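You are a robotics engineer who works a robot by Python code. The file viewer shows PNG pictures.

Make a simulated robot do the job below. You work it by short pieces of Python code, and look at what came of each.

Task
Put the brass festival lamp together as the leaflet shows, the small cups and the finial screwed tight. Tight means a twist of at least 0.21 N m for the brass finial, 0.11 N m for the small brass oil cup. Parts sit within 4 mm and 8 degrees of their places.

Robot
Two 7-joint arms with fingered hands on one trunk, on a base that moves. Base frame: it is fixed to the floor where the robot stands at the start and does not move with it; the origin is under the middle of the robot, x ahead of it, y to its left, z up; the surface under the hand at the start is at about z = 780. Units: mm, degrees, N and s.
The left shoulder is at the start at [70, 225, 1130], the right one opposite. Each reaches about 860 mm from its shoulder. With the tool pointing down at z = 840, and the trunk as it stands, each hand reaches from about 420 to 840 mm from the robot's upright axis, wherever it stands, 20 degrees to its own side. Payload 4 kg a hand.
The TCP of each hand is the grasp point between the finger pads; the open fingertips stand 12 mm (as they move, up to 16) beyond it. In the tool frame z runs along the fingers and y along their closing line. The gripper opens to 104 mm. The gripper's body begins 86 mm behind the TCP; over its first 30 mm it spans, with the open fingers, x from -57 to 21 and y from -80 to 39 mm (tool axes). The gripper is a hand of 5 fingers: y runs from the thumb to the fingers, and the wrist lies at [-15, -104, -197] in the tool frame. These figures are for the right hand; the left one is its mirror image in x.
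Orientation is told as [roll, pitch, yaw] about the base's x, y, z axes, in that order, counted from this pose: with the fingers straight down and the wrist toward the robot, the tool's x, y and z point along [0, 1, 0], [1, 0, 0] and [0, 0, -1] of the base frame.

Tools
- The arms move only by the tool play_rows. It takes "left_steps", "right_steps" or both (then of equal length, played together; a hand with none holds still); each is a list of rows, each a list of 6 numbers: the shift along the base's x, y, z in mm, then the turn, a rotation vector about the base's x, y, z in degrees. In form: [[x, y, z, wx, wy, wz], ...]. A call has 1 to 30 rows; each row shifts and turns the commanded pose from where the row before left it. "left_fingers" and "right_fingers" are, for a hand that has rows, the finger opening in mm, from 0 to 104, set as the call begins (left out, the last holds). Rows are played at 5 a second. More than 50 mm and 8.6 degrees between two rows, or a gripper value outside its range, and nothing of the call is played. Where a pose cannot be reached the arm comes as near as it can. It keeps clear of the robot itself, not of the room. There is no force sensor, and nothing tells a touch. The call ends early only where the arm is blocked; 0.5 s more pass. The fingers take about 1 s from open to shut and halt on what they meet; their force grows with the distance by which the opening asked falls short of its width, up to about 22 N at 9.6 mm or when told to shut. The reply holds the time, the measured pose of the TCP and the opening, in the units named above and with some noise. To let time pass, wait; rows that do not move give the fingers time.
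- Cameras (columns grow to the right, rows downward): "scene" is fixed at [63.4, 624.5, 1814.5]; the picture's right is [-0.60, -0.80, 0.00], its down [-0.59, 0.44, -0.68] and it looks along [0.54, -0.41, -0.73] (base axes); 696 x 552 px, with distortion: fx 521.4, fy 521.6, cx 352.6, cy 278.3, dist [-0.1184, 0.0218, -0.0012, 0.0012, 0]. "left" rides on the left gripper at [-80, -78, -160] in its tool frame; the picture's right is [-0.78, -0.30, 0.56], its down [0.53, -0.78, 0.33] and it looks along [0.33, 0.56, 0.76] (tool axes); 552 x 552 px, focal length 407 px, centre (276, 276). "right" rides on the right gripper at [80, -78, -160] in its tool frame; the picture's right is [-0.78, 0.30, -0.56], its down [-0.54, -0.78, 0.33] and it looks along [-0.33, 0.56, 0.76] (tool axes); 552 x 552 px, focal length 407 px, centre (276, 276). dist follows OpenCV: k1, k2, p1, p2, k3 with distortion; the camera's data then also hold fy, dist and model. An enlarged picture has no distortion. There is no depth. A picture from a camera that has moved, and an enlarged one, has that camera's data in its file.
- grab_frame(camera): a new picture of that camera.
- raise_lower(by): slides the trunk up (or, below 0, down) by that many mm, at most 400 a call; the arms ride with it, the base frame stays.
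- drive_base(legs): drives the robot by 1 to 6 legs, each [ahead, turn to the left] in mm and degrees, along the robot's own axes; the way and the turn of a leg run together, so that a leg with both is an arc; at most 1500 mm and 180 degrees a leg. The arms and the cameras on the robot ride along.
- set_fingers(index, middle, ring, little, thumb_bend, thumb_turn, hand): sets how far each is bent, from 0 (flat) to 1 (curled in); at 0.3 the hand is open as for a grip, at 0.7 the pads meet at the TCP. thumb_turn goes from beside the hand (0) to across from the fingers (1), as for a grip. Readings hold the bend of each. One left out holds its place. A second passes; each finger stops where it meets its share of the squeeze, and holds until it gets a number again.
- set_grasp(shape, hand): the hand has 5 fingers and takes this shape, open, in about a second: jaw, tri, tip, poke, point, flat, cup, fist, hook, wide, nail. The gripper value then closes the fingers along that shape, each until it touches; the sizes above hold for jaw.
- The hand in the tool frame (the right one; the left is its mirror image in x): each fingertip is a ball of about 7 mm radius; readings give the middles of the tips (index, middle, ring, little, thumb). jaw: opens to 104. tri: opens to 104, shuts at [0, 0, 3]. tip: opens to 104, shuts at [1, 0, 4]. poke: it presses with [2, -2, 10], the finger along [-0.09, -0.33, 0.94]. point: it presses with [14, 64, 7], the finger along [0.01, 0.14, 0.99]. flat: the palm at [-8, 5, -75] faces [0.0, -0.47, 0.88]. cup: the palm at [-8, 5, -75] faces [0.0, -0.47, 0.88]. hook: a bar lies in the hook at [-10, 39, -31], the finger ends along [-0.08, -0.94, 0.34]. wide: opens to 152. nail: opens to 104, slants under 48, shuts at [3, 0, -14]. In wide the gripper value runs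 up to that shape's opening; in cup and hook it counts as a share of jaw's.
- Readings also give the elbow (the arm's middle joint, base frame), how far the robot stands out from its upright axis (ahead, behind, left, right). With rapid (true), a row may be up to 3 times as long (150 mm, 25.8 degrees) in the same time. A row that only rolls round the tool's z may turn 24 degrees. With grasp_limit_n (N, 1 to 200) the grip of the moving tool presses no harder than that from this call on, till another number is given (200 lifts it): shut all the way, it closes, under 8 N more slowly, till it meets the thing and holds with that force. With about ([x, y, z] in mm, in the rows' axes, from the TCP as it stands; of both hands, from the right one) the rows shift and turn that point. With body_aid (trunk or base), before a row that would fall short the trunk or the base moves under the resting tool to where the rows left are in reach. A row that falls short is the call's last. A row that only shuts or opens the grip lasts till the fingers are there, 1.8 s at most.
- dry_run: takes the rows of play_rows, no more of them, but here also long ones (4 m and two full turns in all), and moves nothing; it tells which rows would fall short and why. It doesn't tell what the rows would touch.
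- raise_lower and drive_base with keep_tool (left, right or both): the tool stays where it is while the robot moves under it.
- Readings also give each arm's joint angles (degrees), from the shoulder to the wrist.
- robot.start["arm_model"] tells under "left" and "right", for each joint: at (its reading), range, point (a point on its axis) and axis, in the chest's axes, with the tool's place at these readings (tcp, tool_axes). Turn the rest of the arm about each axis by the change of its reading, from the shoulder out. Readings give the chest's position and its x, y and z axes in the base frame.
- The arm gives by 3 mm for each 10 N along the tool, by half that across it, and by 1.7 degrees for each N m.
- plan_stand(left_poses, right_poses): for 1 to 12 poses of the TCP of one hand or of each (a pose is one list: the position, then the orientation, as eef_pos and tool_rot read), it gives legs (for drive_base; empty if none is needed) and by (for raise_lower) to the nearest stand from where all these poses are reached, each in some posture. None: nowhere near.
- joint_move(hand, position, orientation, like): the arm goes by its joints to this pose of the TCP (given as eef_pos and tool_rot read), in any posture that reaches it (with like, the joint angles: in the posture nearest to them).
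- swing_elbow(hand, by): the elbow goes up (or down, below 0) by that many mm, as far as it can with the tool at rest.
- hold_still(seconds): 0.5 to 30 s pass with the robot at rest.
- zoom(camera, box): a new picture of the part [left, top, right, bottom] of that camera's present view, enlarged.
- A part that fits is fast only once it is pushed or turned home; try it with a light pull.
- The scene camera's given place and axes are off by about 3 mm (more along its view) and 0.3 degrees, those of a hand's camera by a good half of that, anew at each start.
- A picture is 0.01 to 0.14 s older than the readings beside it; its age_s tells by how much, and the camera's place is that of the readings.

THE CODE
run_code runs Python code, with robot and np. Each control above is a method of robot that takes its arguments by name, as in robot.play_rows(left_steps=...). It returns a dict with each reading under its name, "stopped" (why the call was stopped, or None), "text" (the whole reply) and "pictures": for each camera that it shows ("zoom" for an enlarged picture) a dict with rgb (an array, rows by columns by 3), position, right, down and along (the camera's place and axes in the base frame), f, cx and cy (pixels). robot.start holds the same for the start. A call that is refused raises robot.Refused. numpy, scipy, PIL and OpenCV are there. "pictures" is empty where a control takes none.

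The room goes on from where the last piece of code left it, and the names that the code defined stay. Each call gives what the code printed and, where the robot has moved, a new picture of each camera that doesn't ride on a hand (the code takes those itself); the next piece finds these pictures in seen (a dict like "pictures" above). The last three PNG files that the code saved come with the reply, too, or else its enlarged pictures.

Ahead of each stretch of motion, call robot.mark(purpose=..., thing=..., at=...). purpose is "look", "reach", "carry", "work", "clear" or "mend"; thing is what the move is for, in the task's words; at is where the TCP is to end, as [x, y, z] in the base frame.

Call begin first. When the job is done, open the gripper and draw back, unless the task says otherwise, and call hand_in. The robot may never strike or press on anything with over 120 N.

Request:
begin()

```text
The code runs in /workdir/runs/start0.
t: 0.0
left_eef_pos: [508.8, 447.0, 1029.0]
left_tool_rot: [-0.2, 0.0, 0.0]
left_width: 103.8
left_shape: jaw
left_bend: [0.3, 0.3, 0.3, 0.3, 0.3, 0.97]
left_fingertips: [[-6.4, 58.6, 2.9], [11.2, 59.3, 4.8], [27.2, 59.8, 0.1], [43.7, 57.1, -19.2], [0.3, -58.0, 2.3]]
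left_joint angles: [38.5, 69.6, -7.4, 105.2, 68.8, -89.9, 16.8]
left_elbow: [161.1, 534.3, 1054.2]
right_eef_pos: [467.8, -401.5, 1066.3]
right_tool_rot: [-0.1, 0.1, 0.0]
right_width: 103.7
right_shape: jaw
right_bend: [0.3, 0.3, 0.3, 0.3, 0.3, 0.97]
right_fingertips: [[5.6, 57.5, 3.3], [-11.3, 58.7, 3.9], [-27.6, 58.9, 0.7], [-43.3, 57.3, -19.1], [0.7, -59.8, 2.2]]
right_joint angles: [5.1, 106.1, 9.2, 115.7, -87.3, 63.0, -149.2]
right_elbow: [80.1, -540.1, 1226.5]
trunk travel left (down, up): [-625.0, 315.0]
robot x, y, heading: [0.1, -3.0, -0.2]
stands out: [585.0, 270.0, 606.0, 616.0]
chest position: [-0.2, 0.7, 1130.0]
chest axes: [[1.0, 0.0, -0.0001], [0.0, 1.0, 0.0], [0.0001, 0.0, 1.0]]
at 0 s; pictures: scene
```

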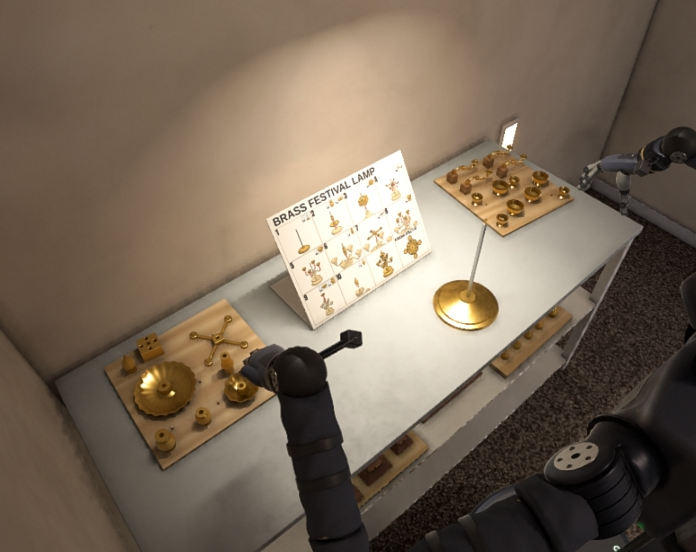

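```python
from PIL import Image
import cv2, json
def save(p,name,scale=1):
    im=Image.fromarray(p['rgb'])
    if scale!=1: im=im.resize((int(im.width*scale),int(im.height*scale)),Image.LANCZOS)
    im.save(name)
Z={}
def zoom(cam,box,name,scale=1):
    r=robot.zoom(camera=cam,box=box); p=r['pictures']['zoom']; Z[name]=p; save(p,name+'.png',scale); return p
p=zoom('scene',[260,145,440,335],'leaf',1.5)
print(p['rgb'].shape,{k:v for k,v in p.items() if k!='rgb'})
p=zoom('scene',[95,290,285,480],'trayL',1.5)
p=zoom('scene',[430,115,590,245],'trayR',1.5)
print(robot.start.keys()); print(robot.start['arm_model']); print(robot.start['text'])
```

```text
(549, 696, 3) {'position': array([  63.4,  624.5, 1814.5]), 'right': array([-0.6023, -0.7983,  0.    ]), 'down': array([-0.5861,  0.4421, -0.679 ]), 'along': array([ 0.5421, -0.4089, -0.7341]), 'f': 1493.6, 'cx': 355.8, 'cy': 385.7, 'age_s': 0.044}
dict_keys(['stopped', 'text', 't', 'left_eef_pos', 'left_tool_rot', 'left_width', 'left_shape', 'left_bend', 'left_fingertips', 'left_joint angles', 'left_elbow', 'right_eef_pos', 'right_tool_rot', 'right_width', 'right_shape', 'right_bend', 'right_fingertips', 'right_joint angles', 'right_elbow', 'trunk travel left (down, up)', 'robot x, y, heading', 'stands out', 'chest position', 'chest axes', 'pictures', 'arm_model'])
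{'left': {'at': [38.45, 69.58, -7.42, 105.16, 68.8, -89.93, 16.78], 'range': [[-66.0, 170.0], [-23.0, 147.0], [-147.0, 147.0], [2.0, 144.0], [-164.0, 164.0], [-115.0, 115.0], [-172.0, 172.0]], 'point': [[69.9, 155.0, 0.1], [69.9, 225.0, 0.1], [91.3, 317.8, -27.0], [158.5, 533.3, -79.6], [243.1, 522.6, -25.1], [404.4, 461.8, 96.2], [437.5, 461.8, 52.3]], 'axis': [[0.0, -1.0, 0.0], [0.783, 0.0, 0.622], [-0.217, -0.9372, 0.2732], [0.477, -0.346, -0.808], [-0.7653, 0.2885, -0.5753], [-0.2304, -0.9575, -0.1737], [-0.6019, 0.0, 0.7986]], 'slides': [False, False, False, False, False, False, False], 'tcp': [508.9, 446.7, -101.1], 'tool_axes': [[-0.0002, 1.0, -0.0001], [1.0, 0.0002, 0.0001], [0.0001, -0.0001, -1.0]]}, 'right': {'at': [5.15, 106.1, 9.16, 115.74, -87.26, 62.96, -149.16], 'range': [[-66.0, 170.0], [-23.0, 147.0], [-147.0, 147.0], [2.0, 144.0], [-164.0, 164.0], [-115.0, 115.0], [-172.0, 172.0]], 'point': [[69.9, -155.0, 0.1], [69.9, -225.0, 0.1], [67.4, -320.1, 27.4], [81.0, -541.2, 96.0], [176.7, -512.8, 112.7], [363.1, -416.4, 133.2], [396.2, -416.4, 89.3]], 'axis': [[0.0, -1.0, 0.0], [-0.996, 0.0, -0.0898], [-0.0249, -0.9608, 0.2762], [-0.2437, 0.2738, 0.9304], [0.8841, 0.4571, 0.0971], [-0.4098, 0.8584, -0.3086], [0.6018, 0.0002, -0.7986]], 'slides': [False, False, False, False, False, False, False], 'tcp': [467.5, -401.4, -64.0], 'tool_axes': [[-0.0004, 1.0, 0.0], [1.0, 0.0004, 0.0], [0.0, 0.0, -1.0]]}}
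t: 0.0
left_eef_pos: [508.8, 447.0, 1029.0]
left_tool_rot: [-0.2, 0.0, 0.0]
left_width: 103.8
left_shape: jaw
left_bend: [0.3, 0.3, 0.3, 0.3, 0.3, 0.97]
left_fingertips: [[-6.4, 58.6, 2.9], [11.2, 59.3, 4.8], [27.2, 59.8, 0.1], [43.7, 57.1, -19.2], [0.3, -58.0, 2.3]]
left_joint angles: [38.5, 69.6, -7.4, 105.2, 68.8, -89.9, 16.8]
left_elbow: [161.1, 534.3, 1054.2]
right_eef_pos: [467.8, -401.5, 1066.3]
right_tool_rot: [-0.1, 0.1, 0.0]
right_width: 103.7
right_shape: jaw
right_bend: [0.3, 0.3, 0.3, 0.3, 0.3, 0.97]
right_fingertips: [[5.6, 57.5, 3.3], [-11.3, 58.7, 3.9], [-27.6, 58.9, 0.7], [-43.3, 57.3, -19.1], [0.7, -59.8, 2.2]]
right_joint angles: [5.1, 106.1, 9.2, 115.7, -87.3, 63.0, -149.2]
right_elbow: [80.1, -540.1, 1226.5]
trunk travel left (down, up): [-625.0, 315.0]
robot x, y, heading: [0.1, -3.0, -0.2]
stands out: [585.0, 270.0, 606.0, 616.0]
chest position: [-0.2, 0.7, 1130.0]
chest axes: [[1.0, 0.0, -0.0001], [0.0, 1.0, 0.0], [0.0001, 0.0, 1.0]]
at 0 s; pictures: leaf.png, trayL.png, trayR.png
```

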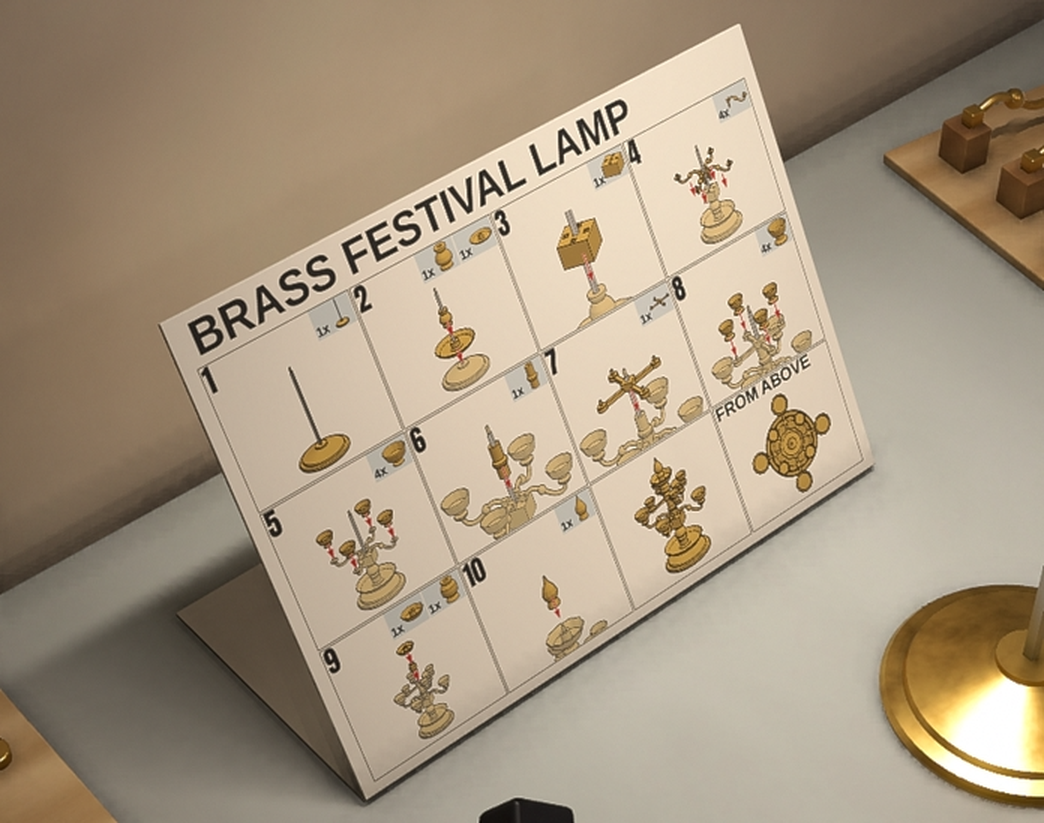

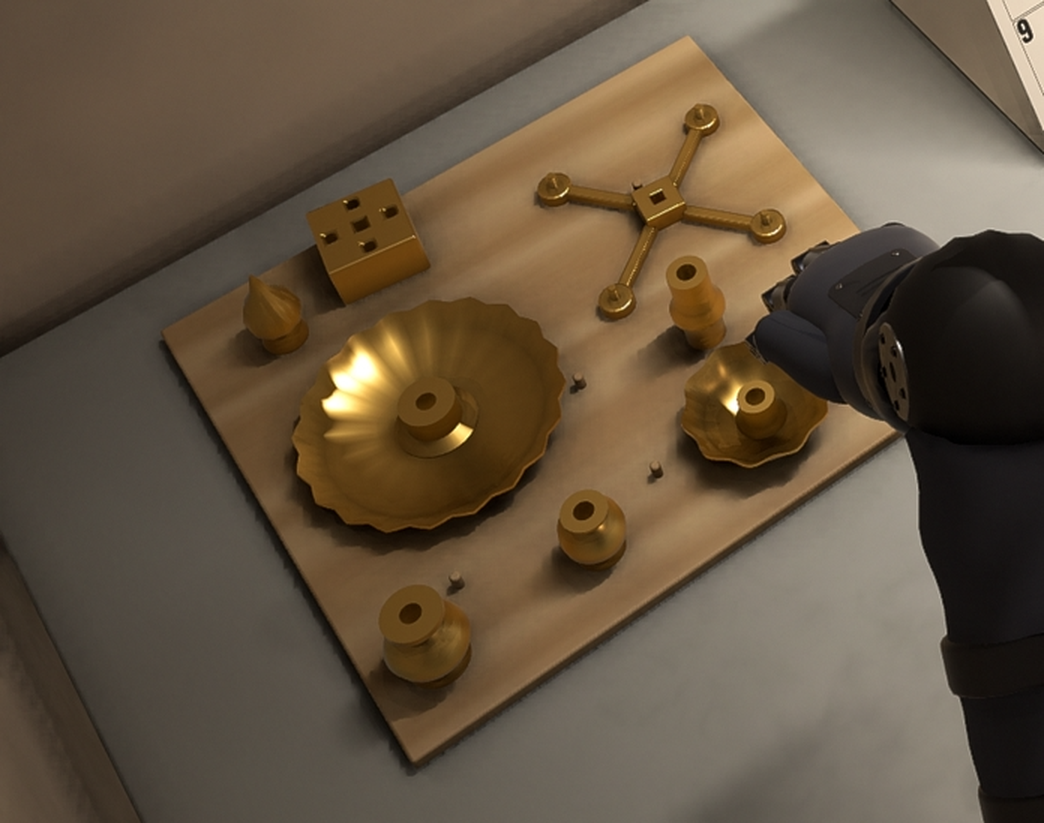

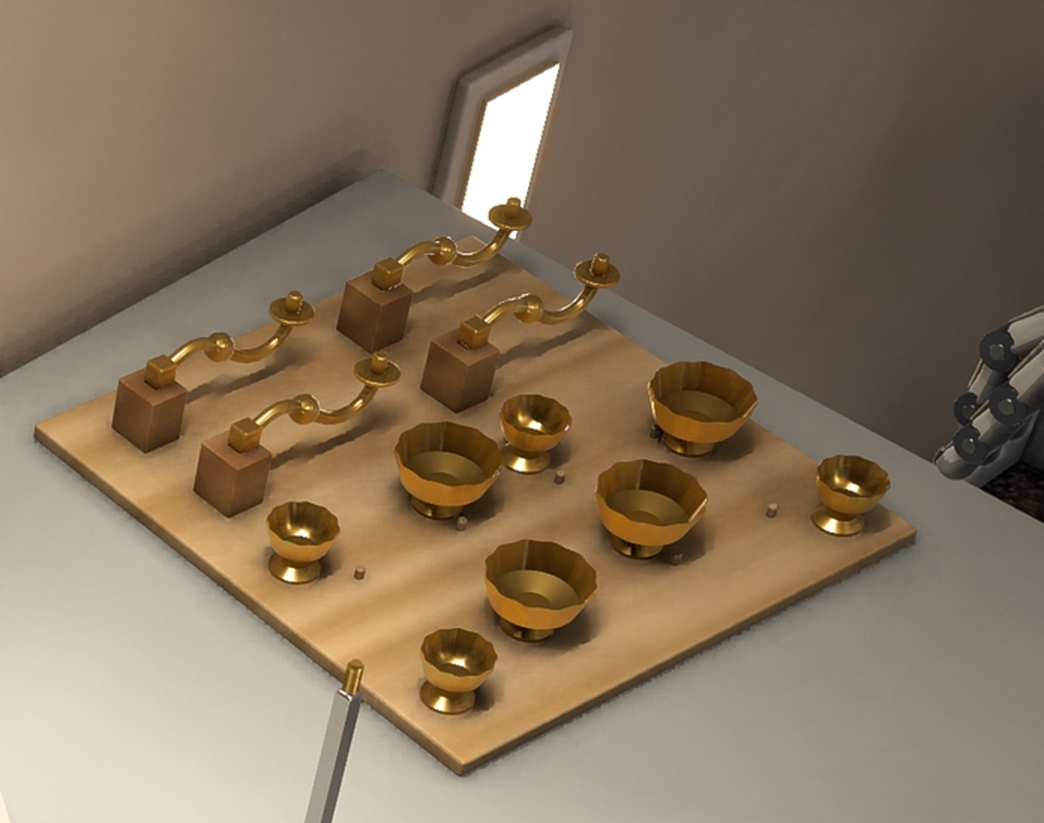

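```python
p=zoom('scene',[268,185,358,265],'l1',1.6)
p=zoom('scene',[335,155,425,235],'l2',1.6)
p=zoom('scene',[285,240,375,320],'l3',1.6)
print(p['f'],p['rgb'].shape)
```

```text
3571.3 (549, 696, 3)
at 0 s; pictures: l1.png, l2.png, l3.png
```

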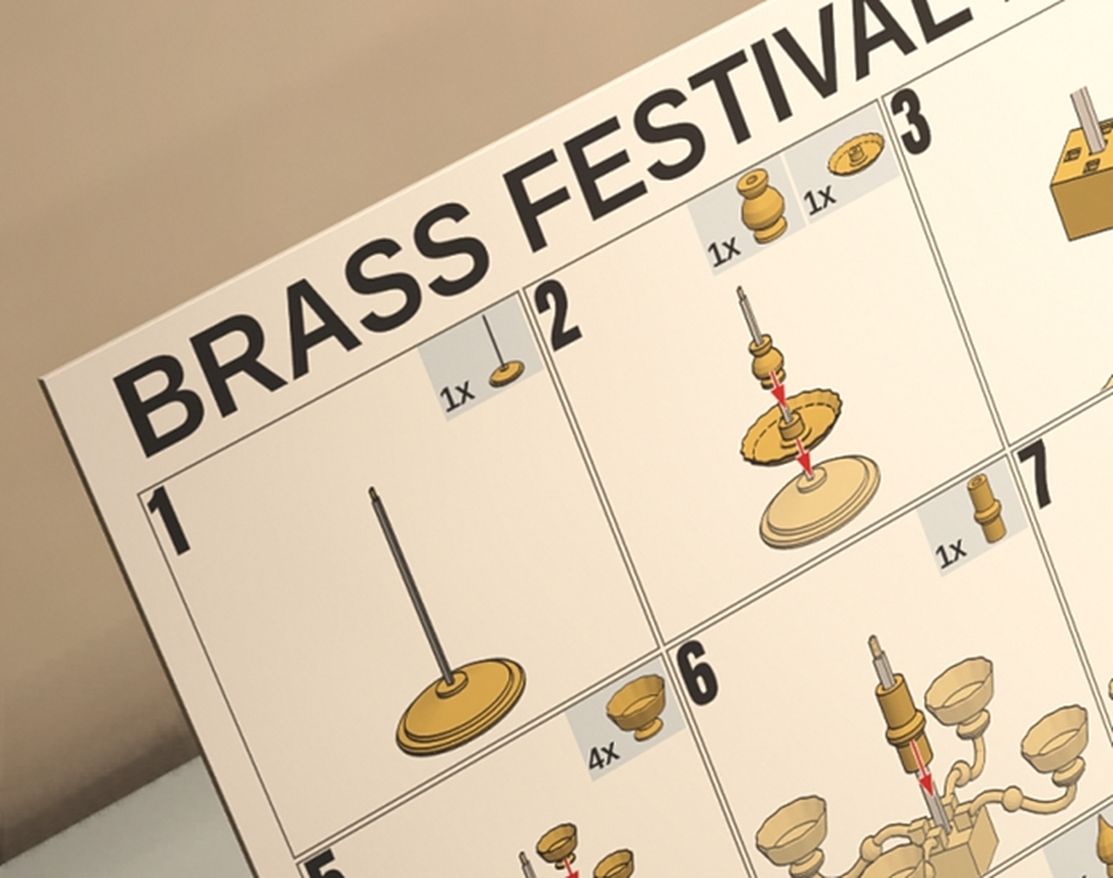

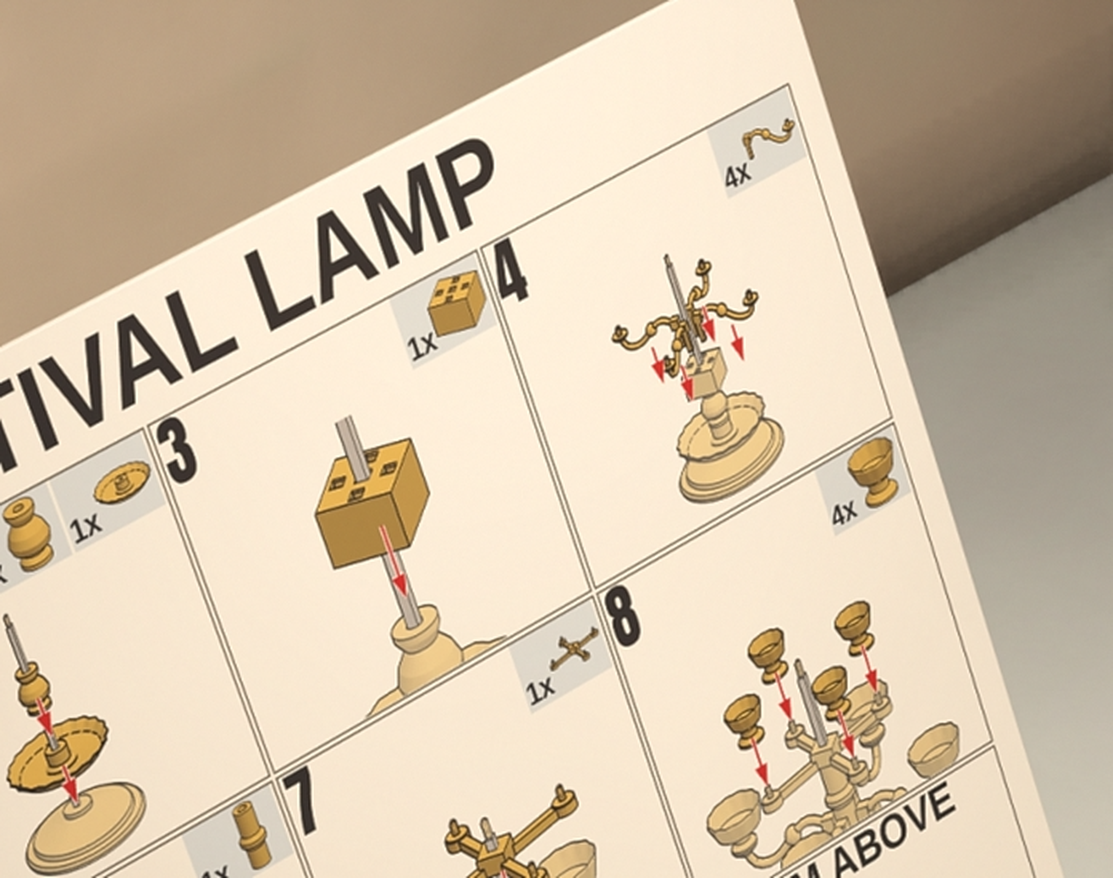

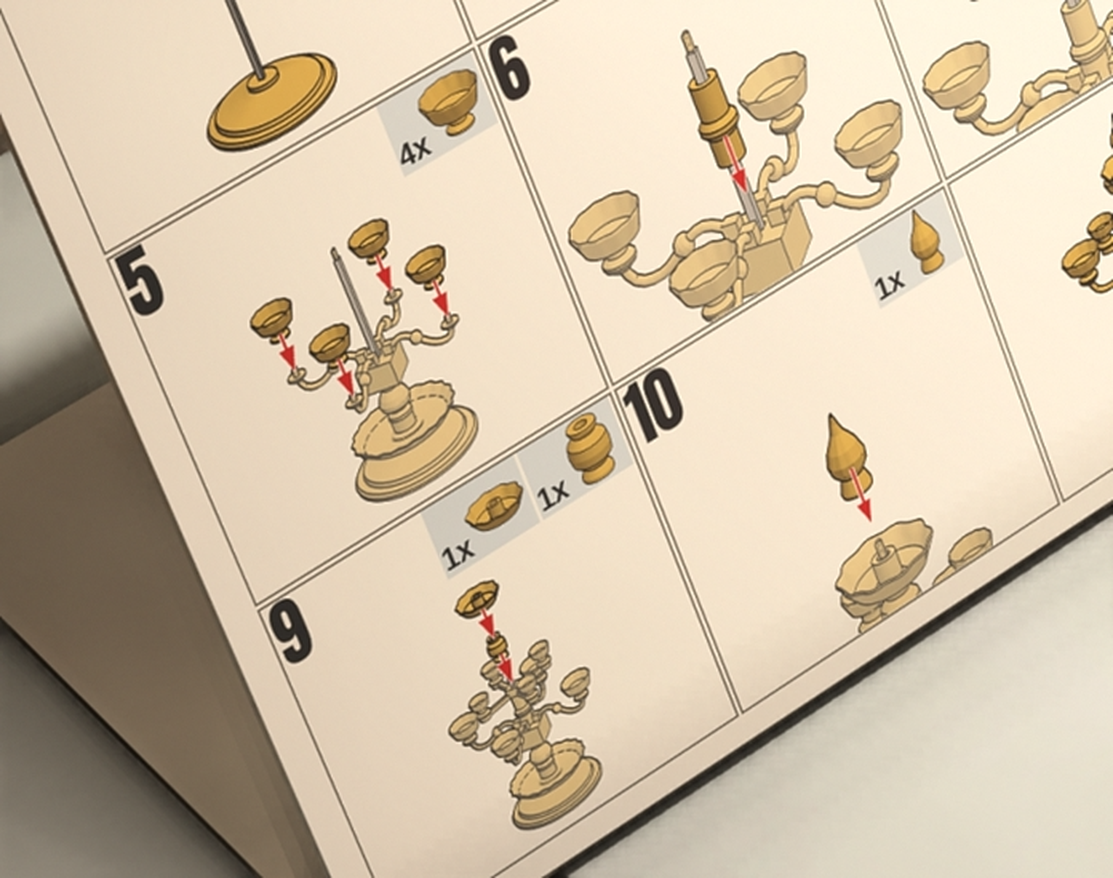

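```python
p=zoom('scene',[345,205,435,285],'l4',1.6)
L0=robot.grab_frame(camera='left')['pictures']['left']; save(L0,'L0.png',1.6)
R0=robot.grab_frame(camera='right')['pictures']['right']; save(R0,'R0.png',1.6)
print({k:v for k,v in L0.items() if k!='rgb'})
print({k:v for k,v in R0.items() if k!='rgb'})
print({k:v for k,v in robot.start['pictures']['scene'].items() if k!='rgb'})
```

```text
{'position': array([ 431.1,  369.2, 1188.8]), 'right': array([-0.2966, -0.7764, -0.5561]), 'down': array([-0.7766,  0.535 , -0.3326]), 'along': array([ 0.5558,  0.3332, -0.7616]), 'f': 406.7, 'cx': 276.0, 'cy': 276.0, 'age_s': 0.034}
{'position': array([ 391.3, -321. , 1226.3]), 'right': array([ 0.2959, -0.7758,  0.5573]), 'down': array([-0.777 , -0.5349, -0.3321]), 'along': array([ 0.5557, -0.3347, -0.761 ]), 'f': 406.7, 'cx': 276.0, 'cy': 276.0, 'age_s': 0.029}
{'position': array([  63.4,  624.5, 1814.5]), 'right': array([-0.6023, -0.7983,  0.    ]), 'down': array([-0.5861,  0.4421, -0.679 ]), 'along': array([ 0.5421, -0.4089, -0.7341]), 'f': 521.4, 'cx': 352.6, 'cy': 278.3, 'fy': 521.6, 'dist': array([-0.1184,  0.0218, -0.0012,  0.0012,  0.    ]), 'model': 'radial', 'age_s': 0.044}
at 0 s; pictures: l4.png, L0.png, R0.png
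```

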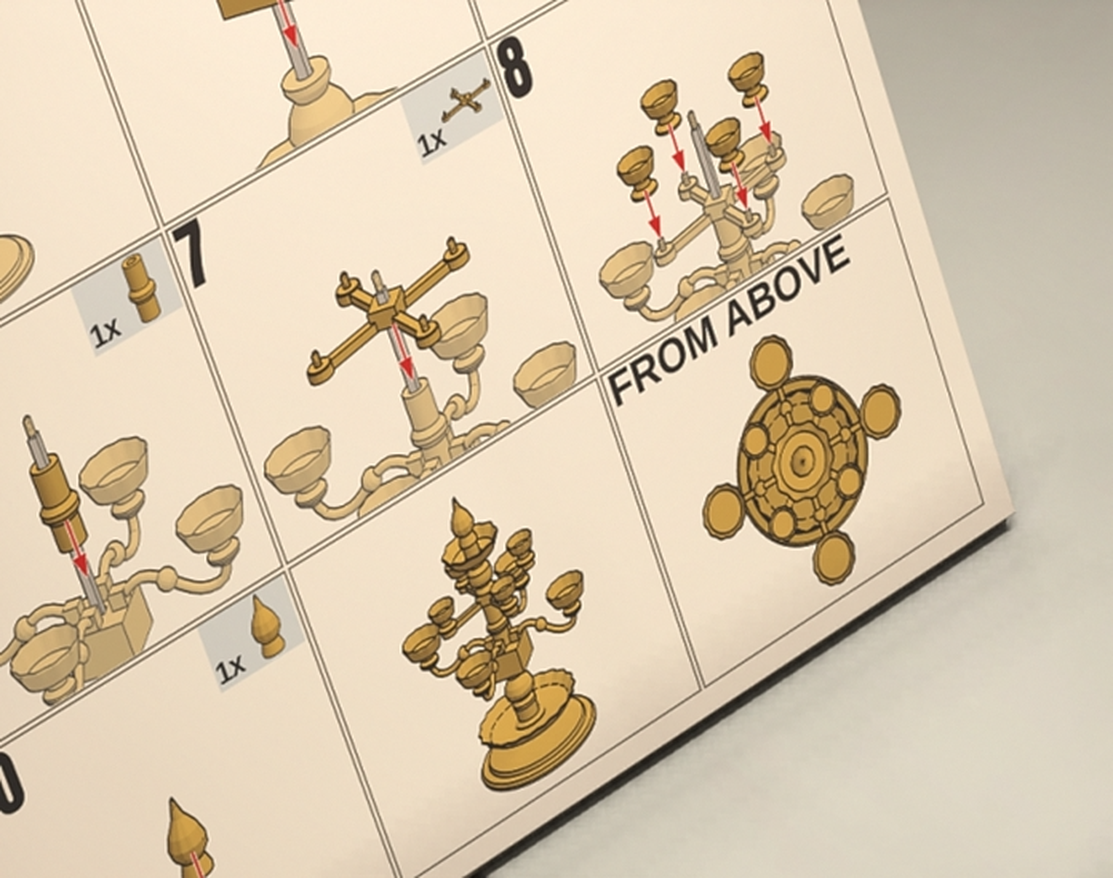

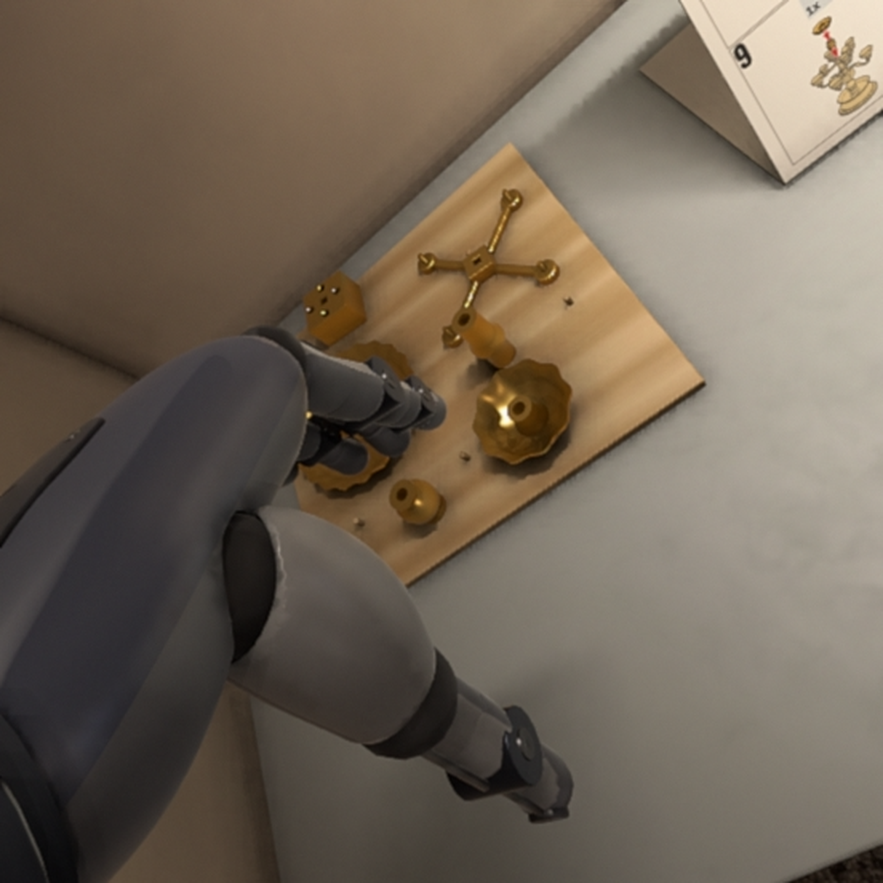

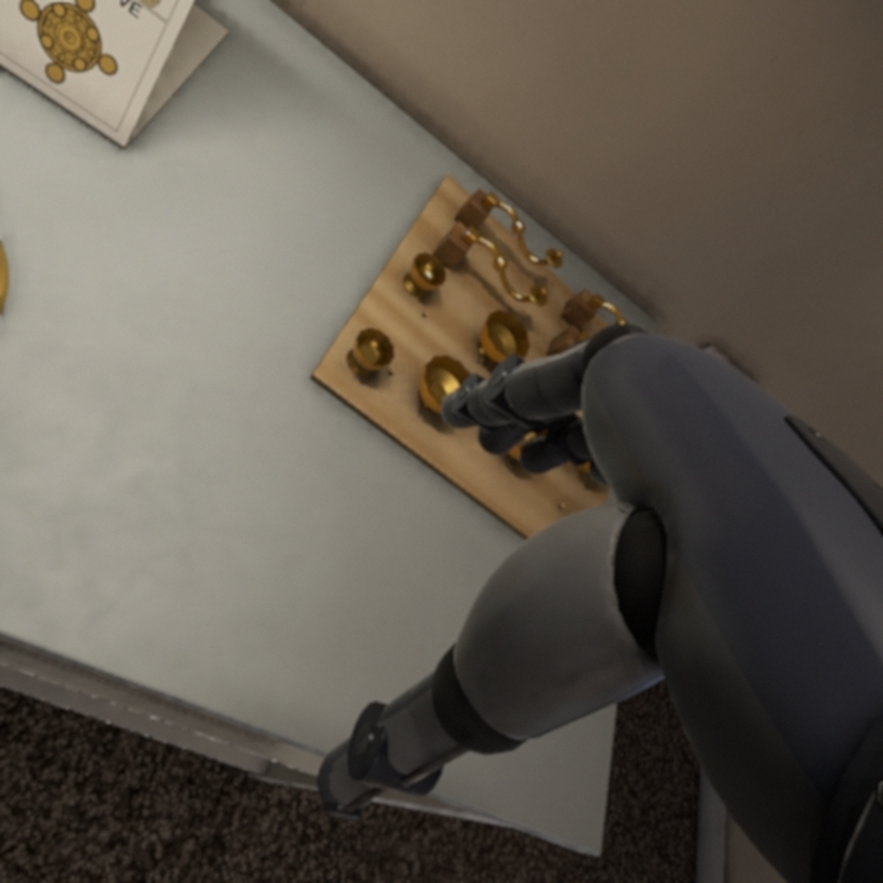

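```python
def ray(p,u,v):
    d=np.array(p['along'])+np.array(p['right'])*(u-p['cx'])/p['f']+np.array(p['down'])*(v-p['cy'])/p.get('fy',p['f'])
    if 'dist' in p and p['dist'] is not None:
        K=np.array([[p['f'],0,p['cx']],[0,p.get('fy',p['f']),p['cy']],[0,0,1]])
        xy=cv2.undistortPoints(np.array([[[u,v]]],float),K,np.array(p['dist']))[0,0]
        d=np.array(p['along'])+np.array(p['right'])*xy[0]+np.array(p['down'])*xy[1]
    return np.array(p['position'],float),d/np.linalg.norm(d)
def onz(p,u,v,z):
    o,d=ray(p,u,v); return o+d*(z-o[2])/d[2]
def proj(p,X):
    X=np.atleast_2d(np.array(X,float))-p['position']
    x=X@p['right']/(X@p['along']); y=X@p['down']/(X@p['along'])
    if 'dist' in p and p['dist'] is not None:
        k1,k2,p1,p2,k3=p['dist']; r2=x*x+y*y; s=1+k1*r2+k2*r2*r2
        x,y=x*s+2*p1*x*y+p2*(r2+2*x*x), y*s+p1*(r2+2*y*y)+2*p2*x*y
    return np.squeeze(np.c_[p['cx']+p['f']*x,p['cy']+p.get('fy',p['f'])*y])
def tri(*rays):
    A=np.zeros((3,3));b=np.zeros(3)
    for o,d in rays:
        M=np.eye(3)-np.outer(d,d);A+=M;b+=M@o
    X=np.linalg.solve(A,b)
    return X,[round(float(np.linalg.norm(np.cross(X-o,d))),2) for o,d in rays]
np.set_printoptions(precision=2,suppress=True,linewidth=160)
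p=zoom('scene',[410,210,530,335],'base',1.5)
p=zoom('scene',[465,212,505,252],'rodtop',1.5); print(p['f'])
p=zoom('scene',[425,270,510,337],'base2',1.5); print(p['f'])
```

```text
7063.3
4183.3
at 0 s; pictures: base.png, rodtop.png, base2.png
```

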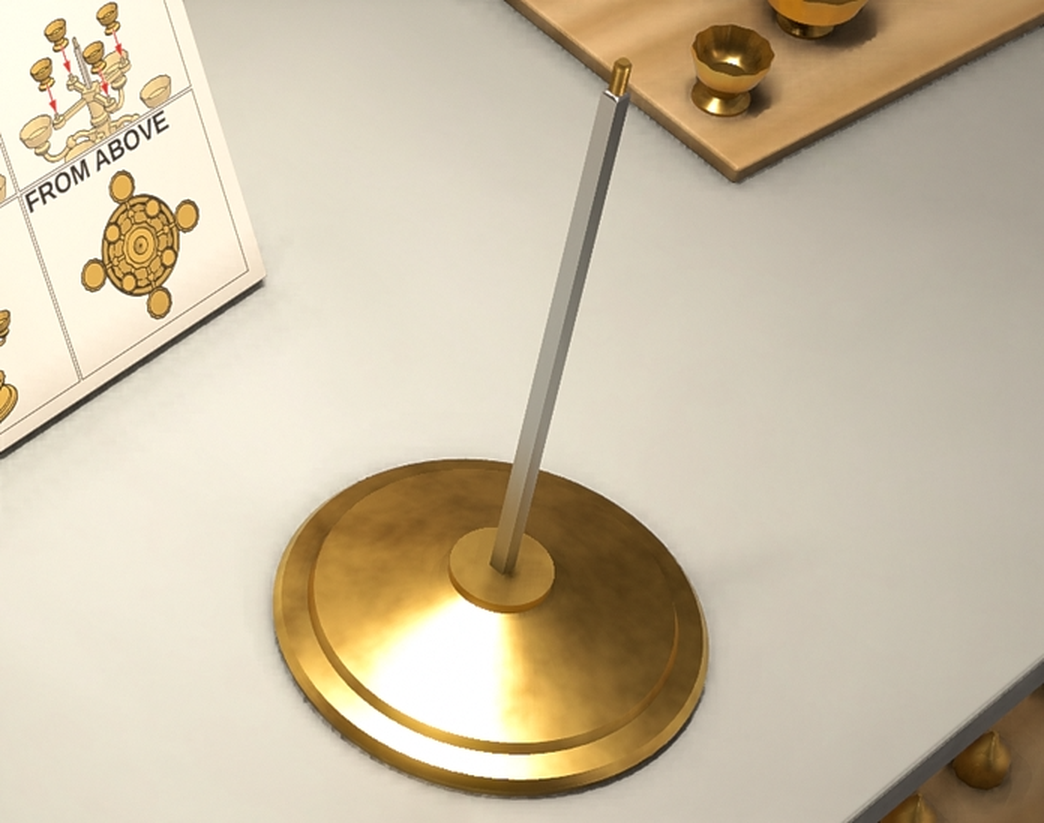

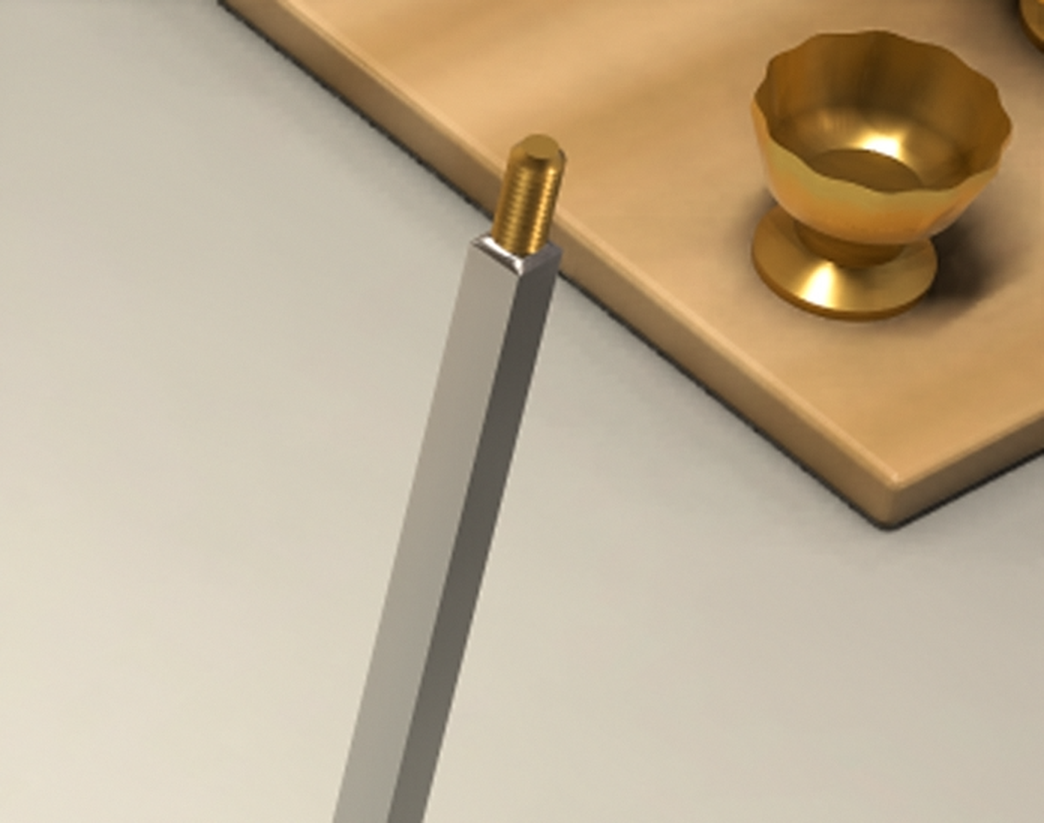

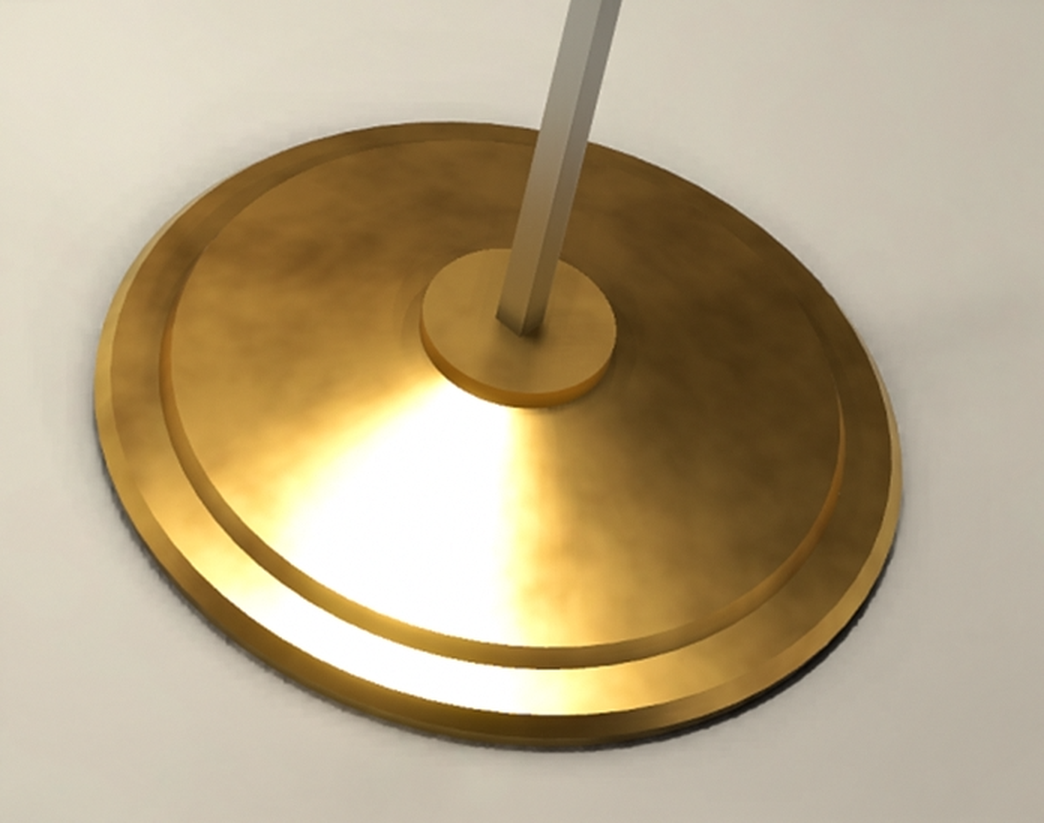

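```python
p=zoom('scene',[340,290,600,510],'shelf',1.5)
p=zoom('scene',[112,325,182,385],'hub',1.5)
p=zoom('scene',[185,308,265,378],'cross',1.5)
```

```text
at 0 s; pictures: shelf.png, hub.png, cross.png
```

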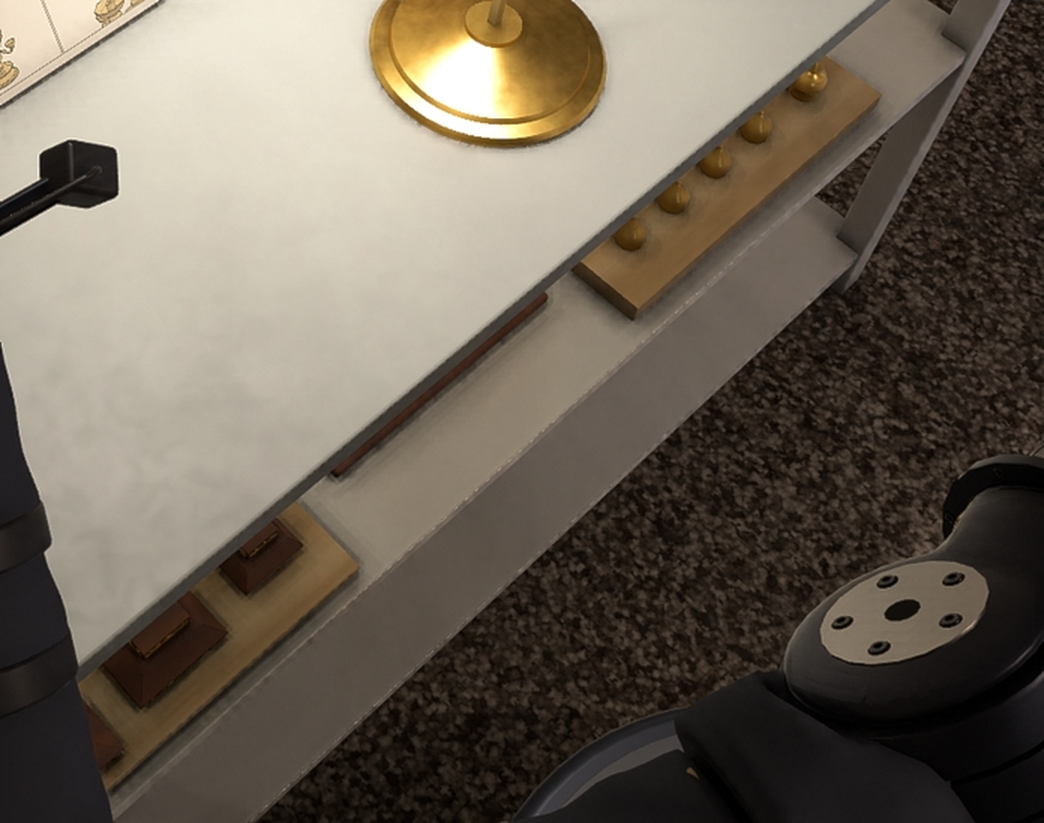

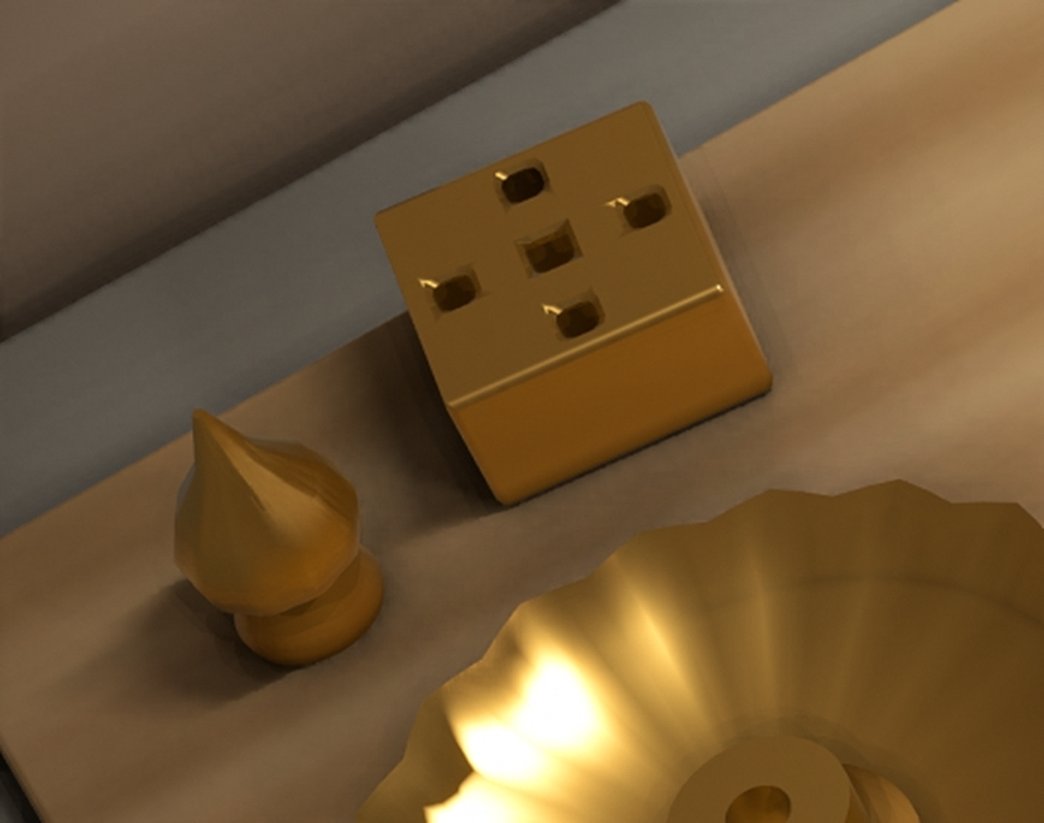

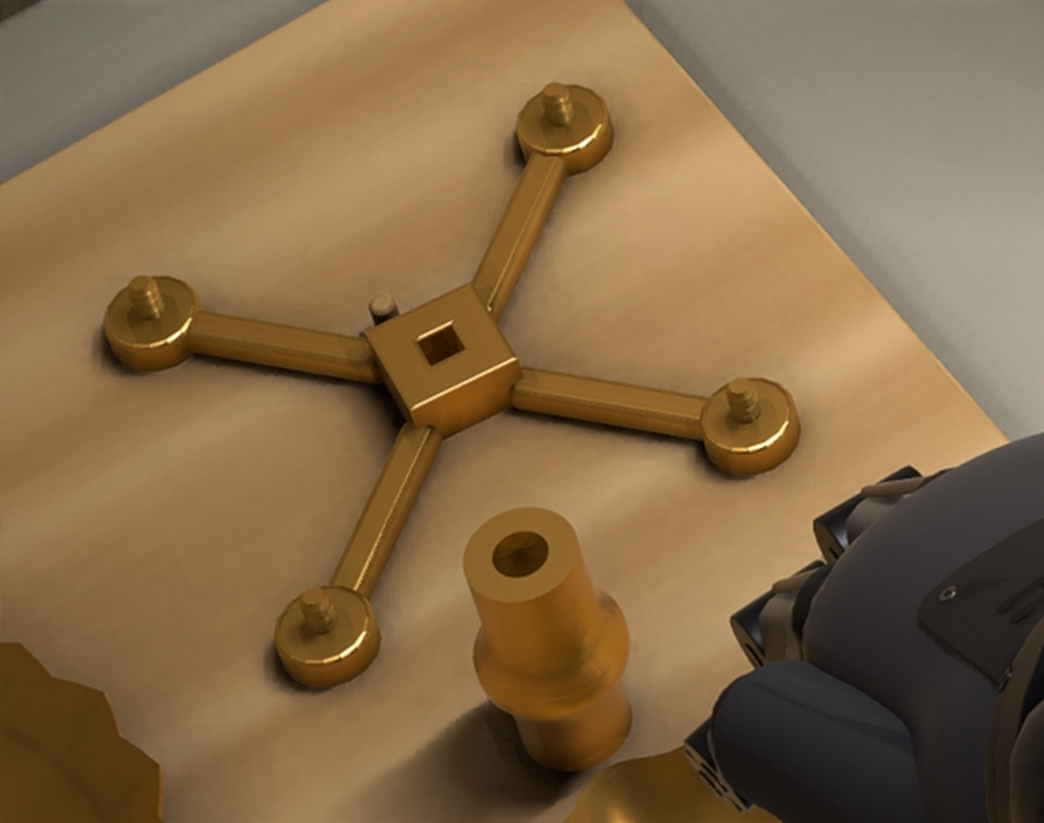

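```python
p=zoom('scene',[125,350,205,425],'dish',1.5)
p=zoom('scene',[145,400,220,460],'vases',1.5)
p=zoom('scene',[205,345,275,410],'sleeve',1.5)
```

```text
at 0 s; pictures: dish.png, vases.png, sleeve.png
```

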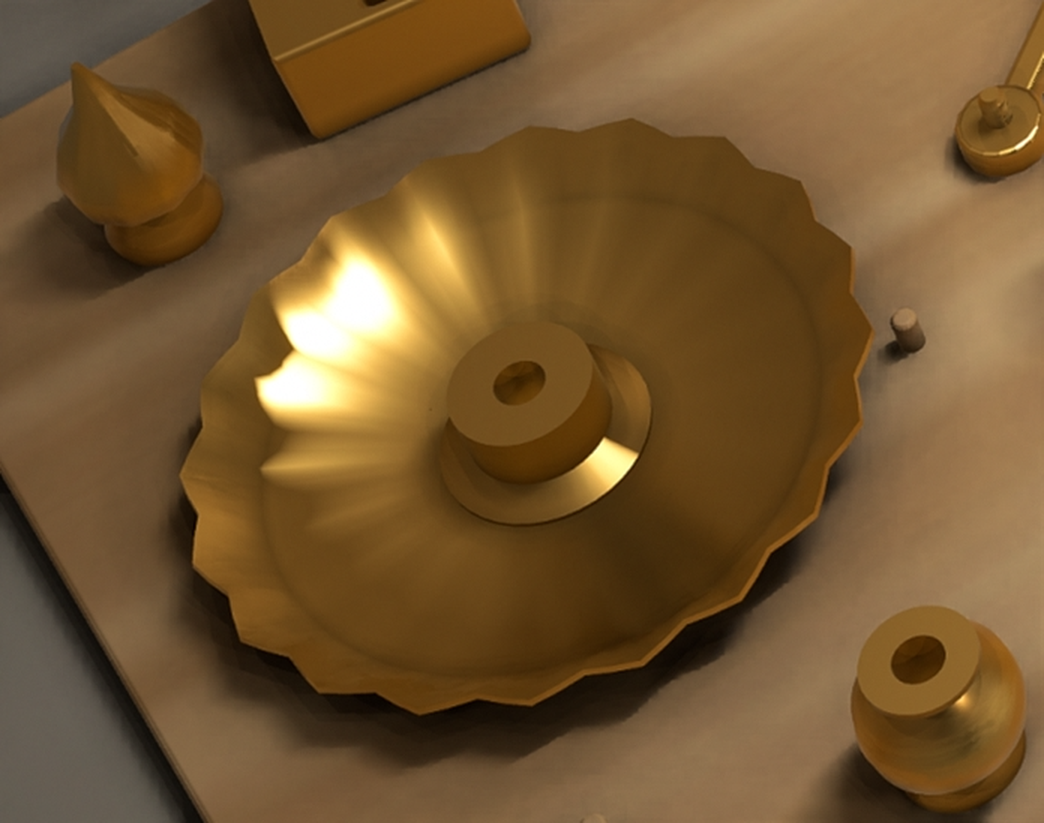

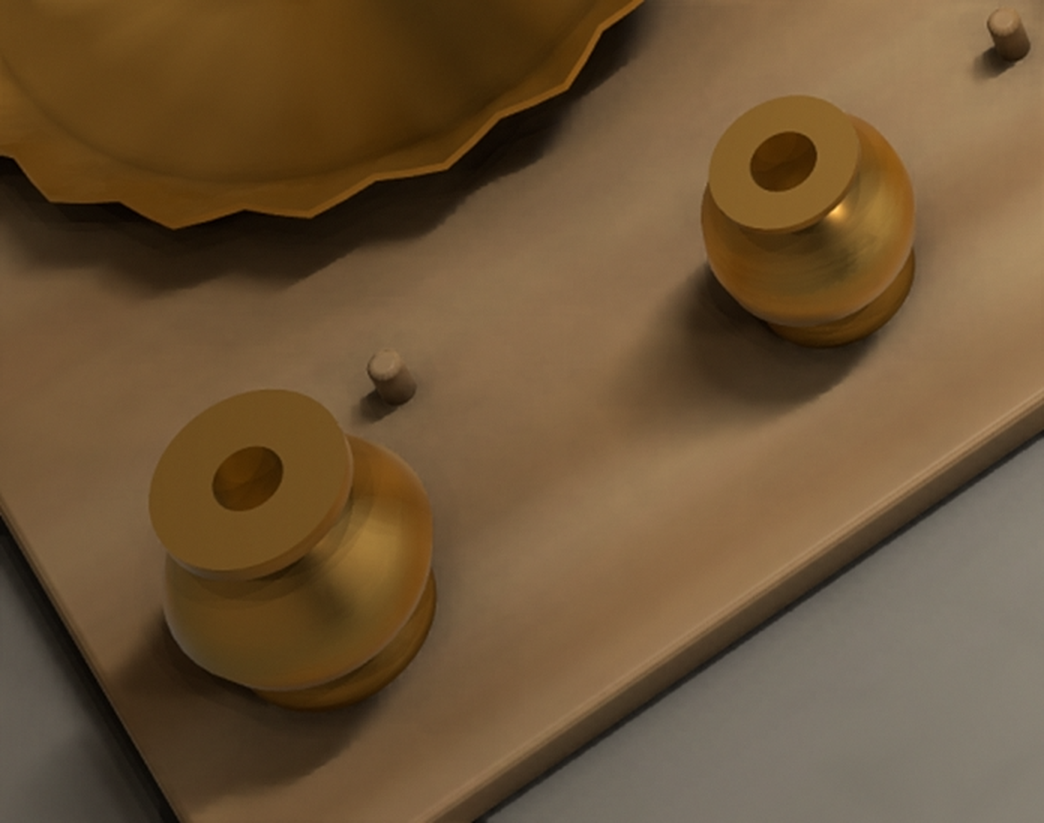

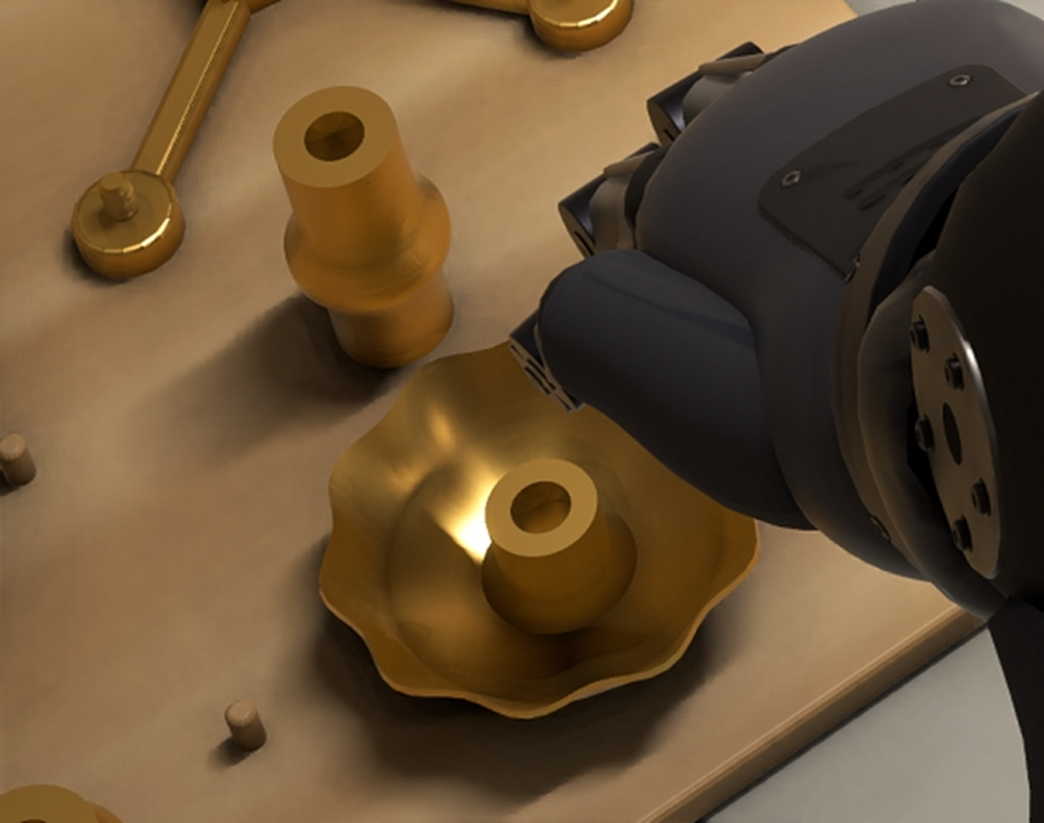

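```python
p=zoom('left',[180,80,450,350],'La',1.8); print(p['f'],p['rgb'].shape)
p=zoom('left',[250,105,360,215],'Lb',1.8); print(p['f'],p['rgb'].shape)
p=zoom('left',[230,200,370,340],'Lc',1.8); print(p['f'],p['rgb'].shape)
```

```text
831.5 (552, 552, 3)
2040.9 (552, 552, 3)
1603.6 (552, 552, 3)
at 0 s; pictures: La.png, Lb.png, Lc.png
```

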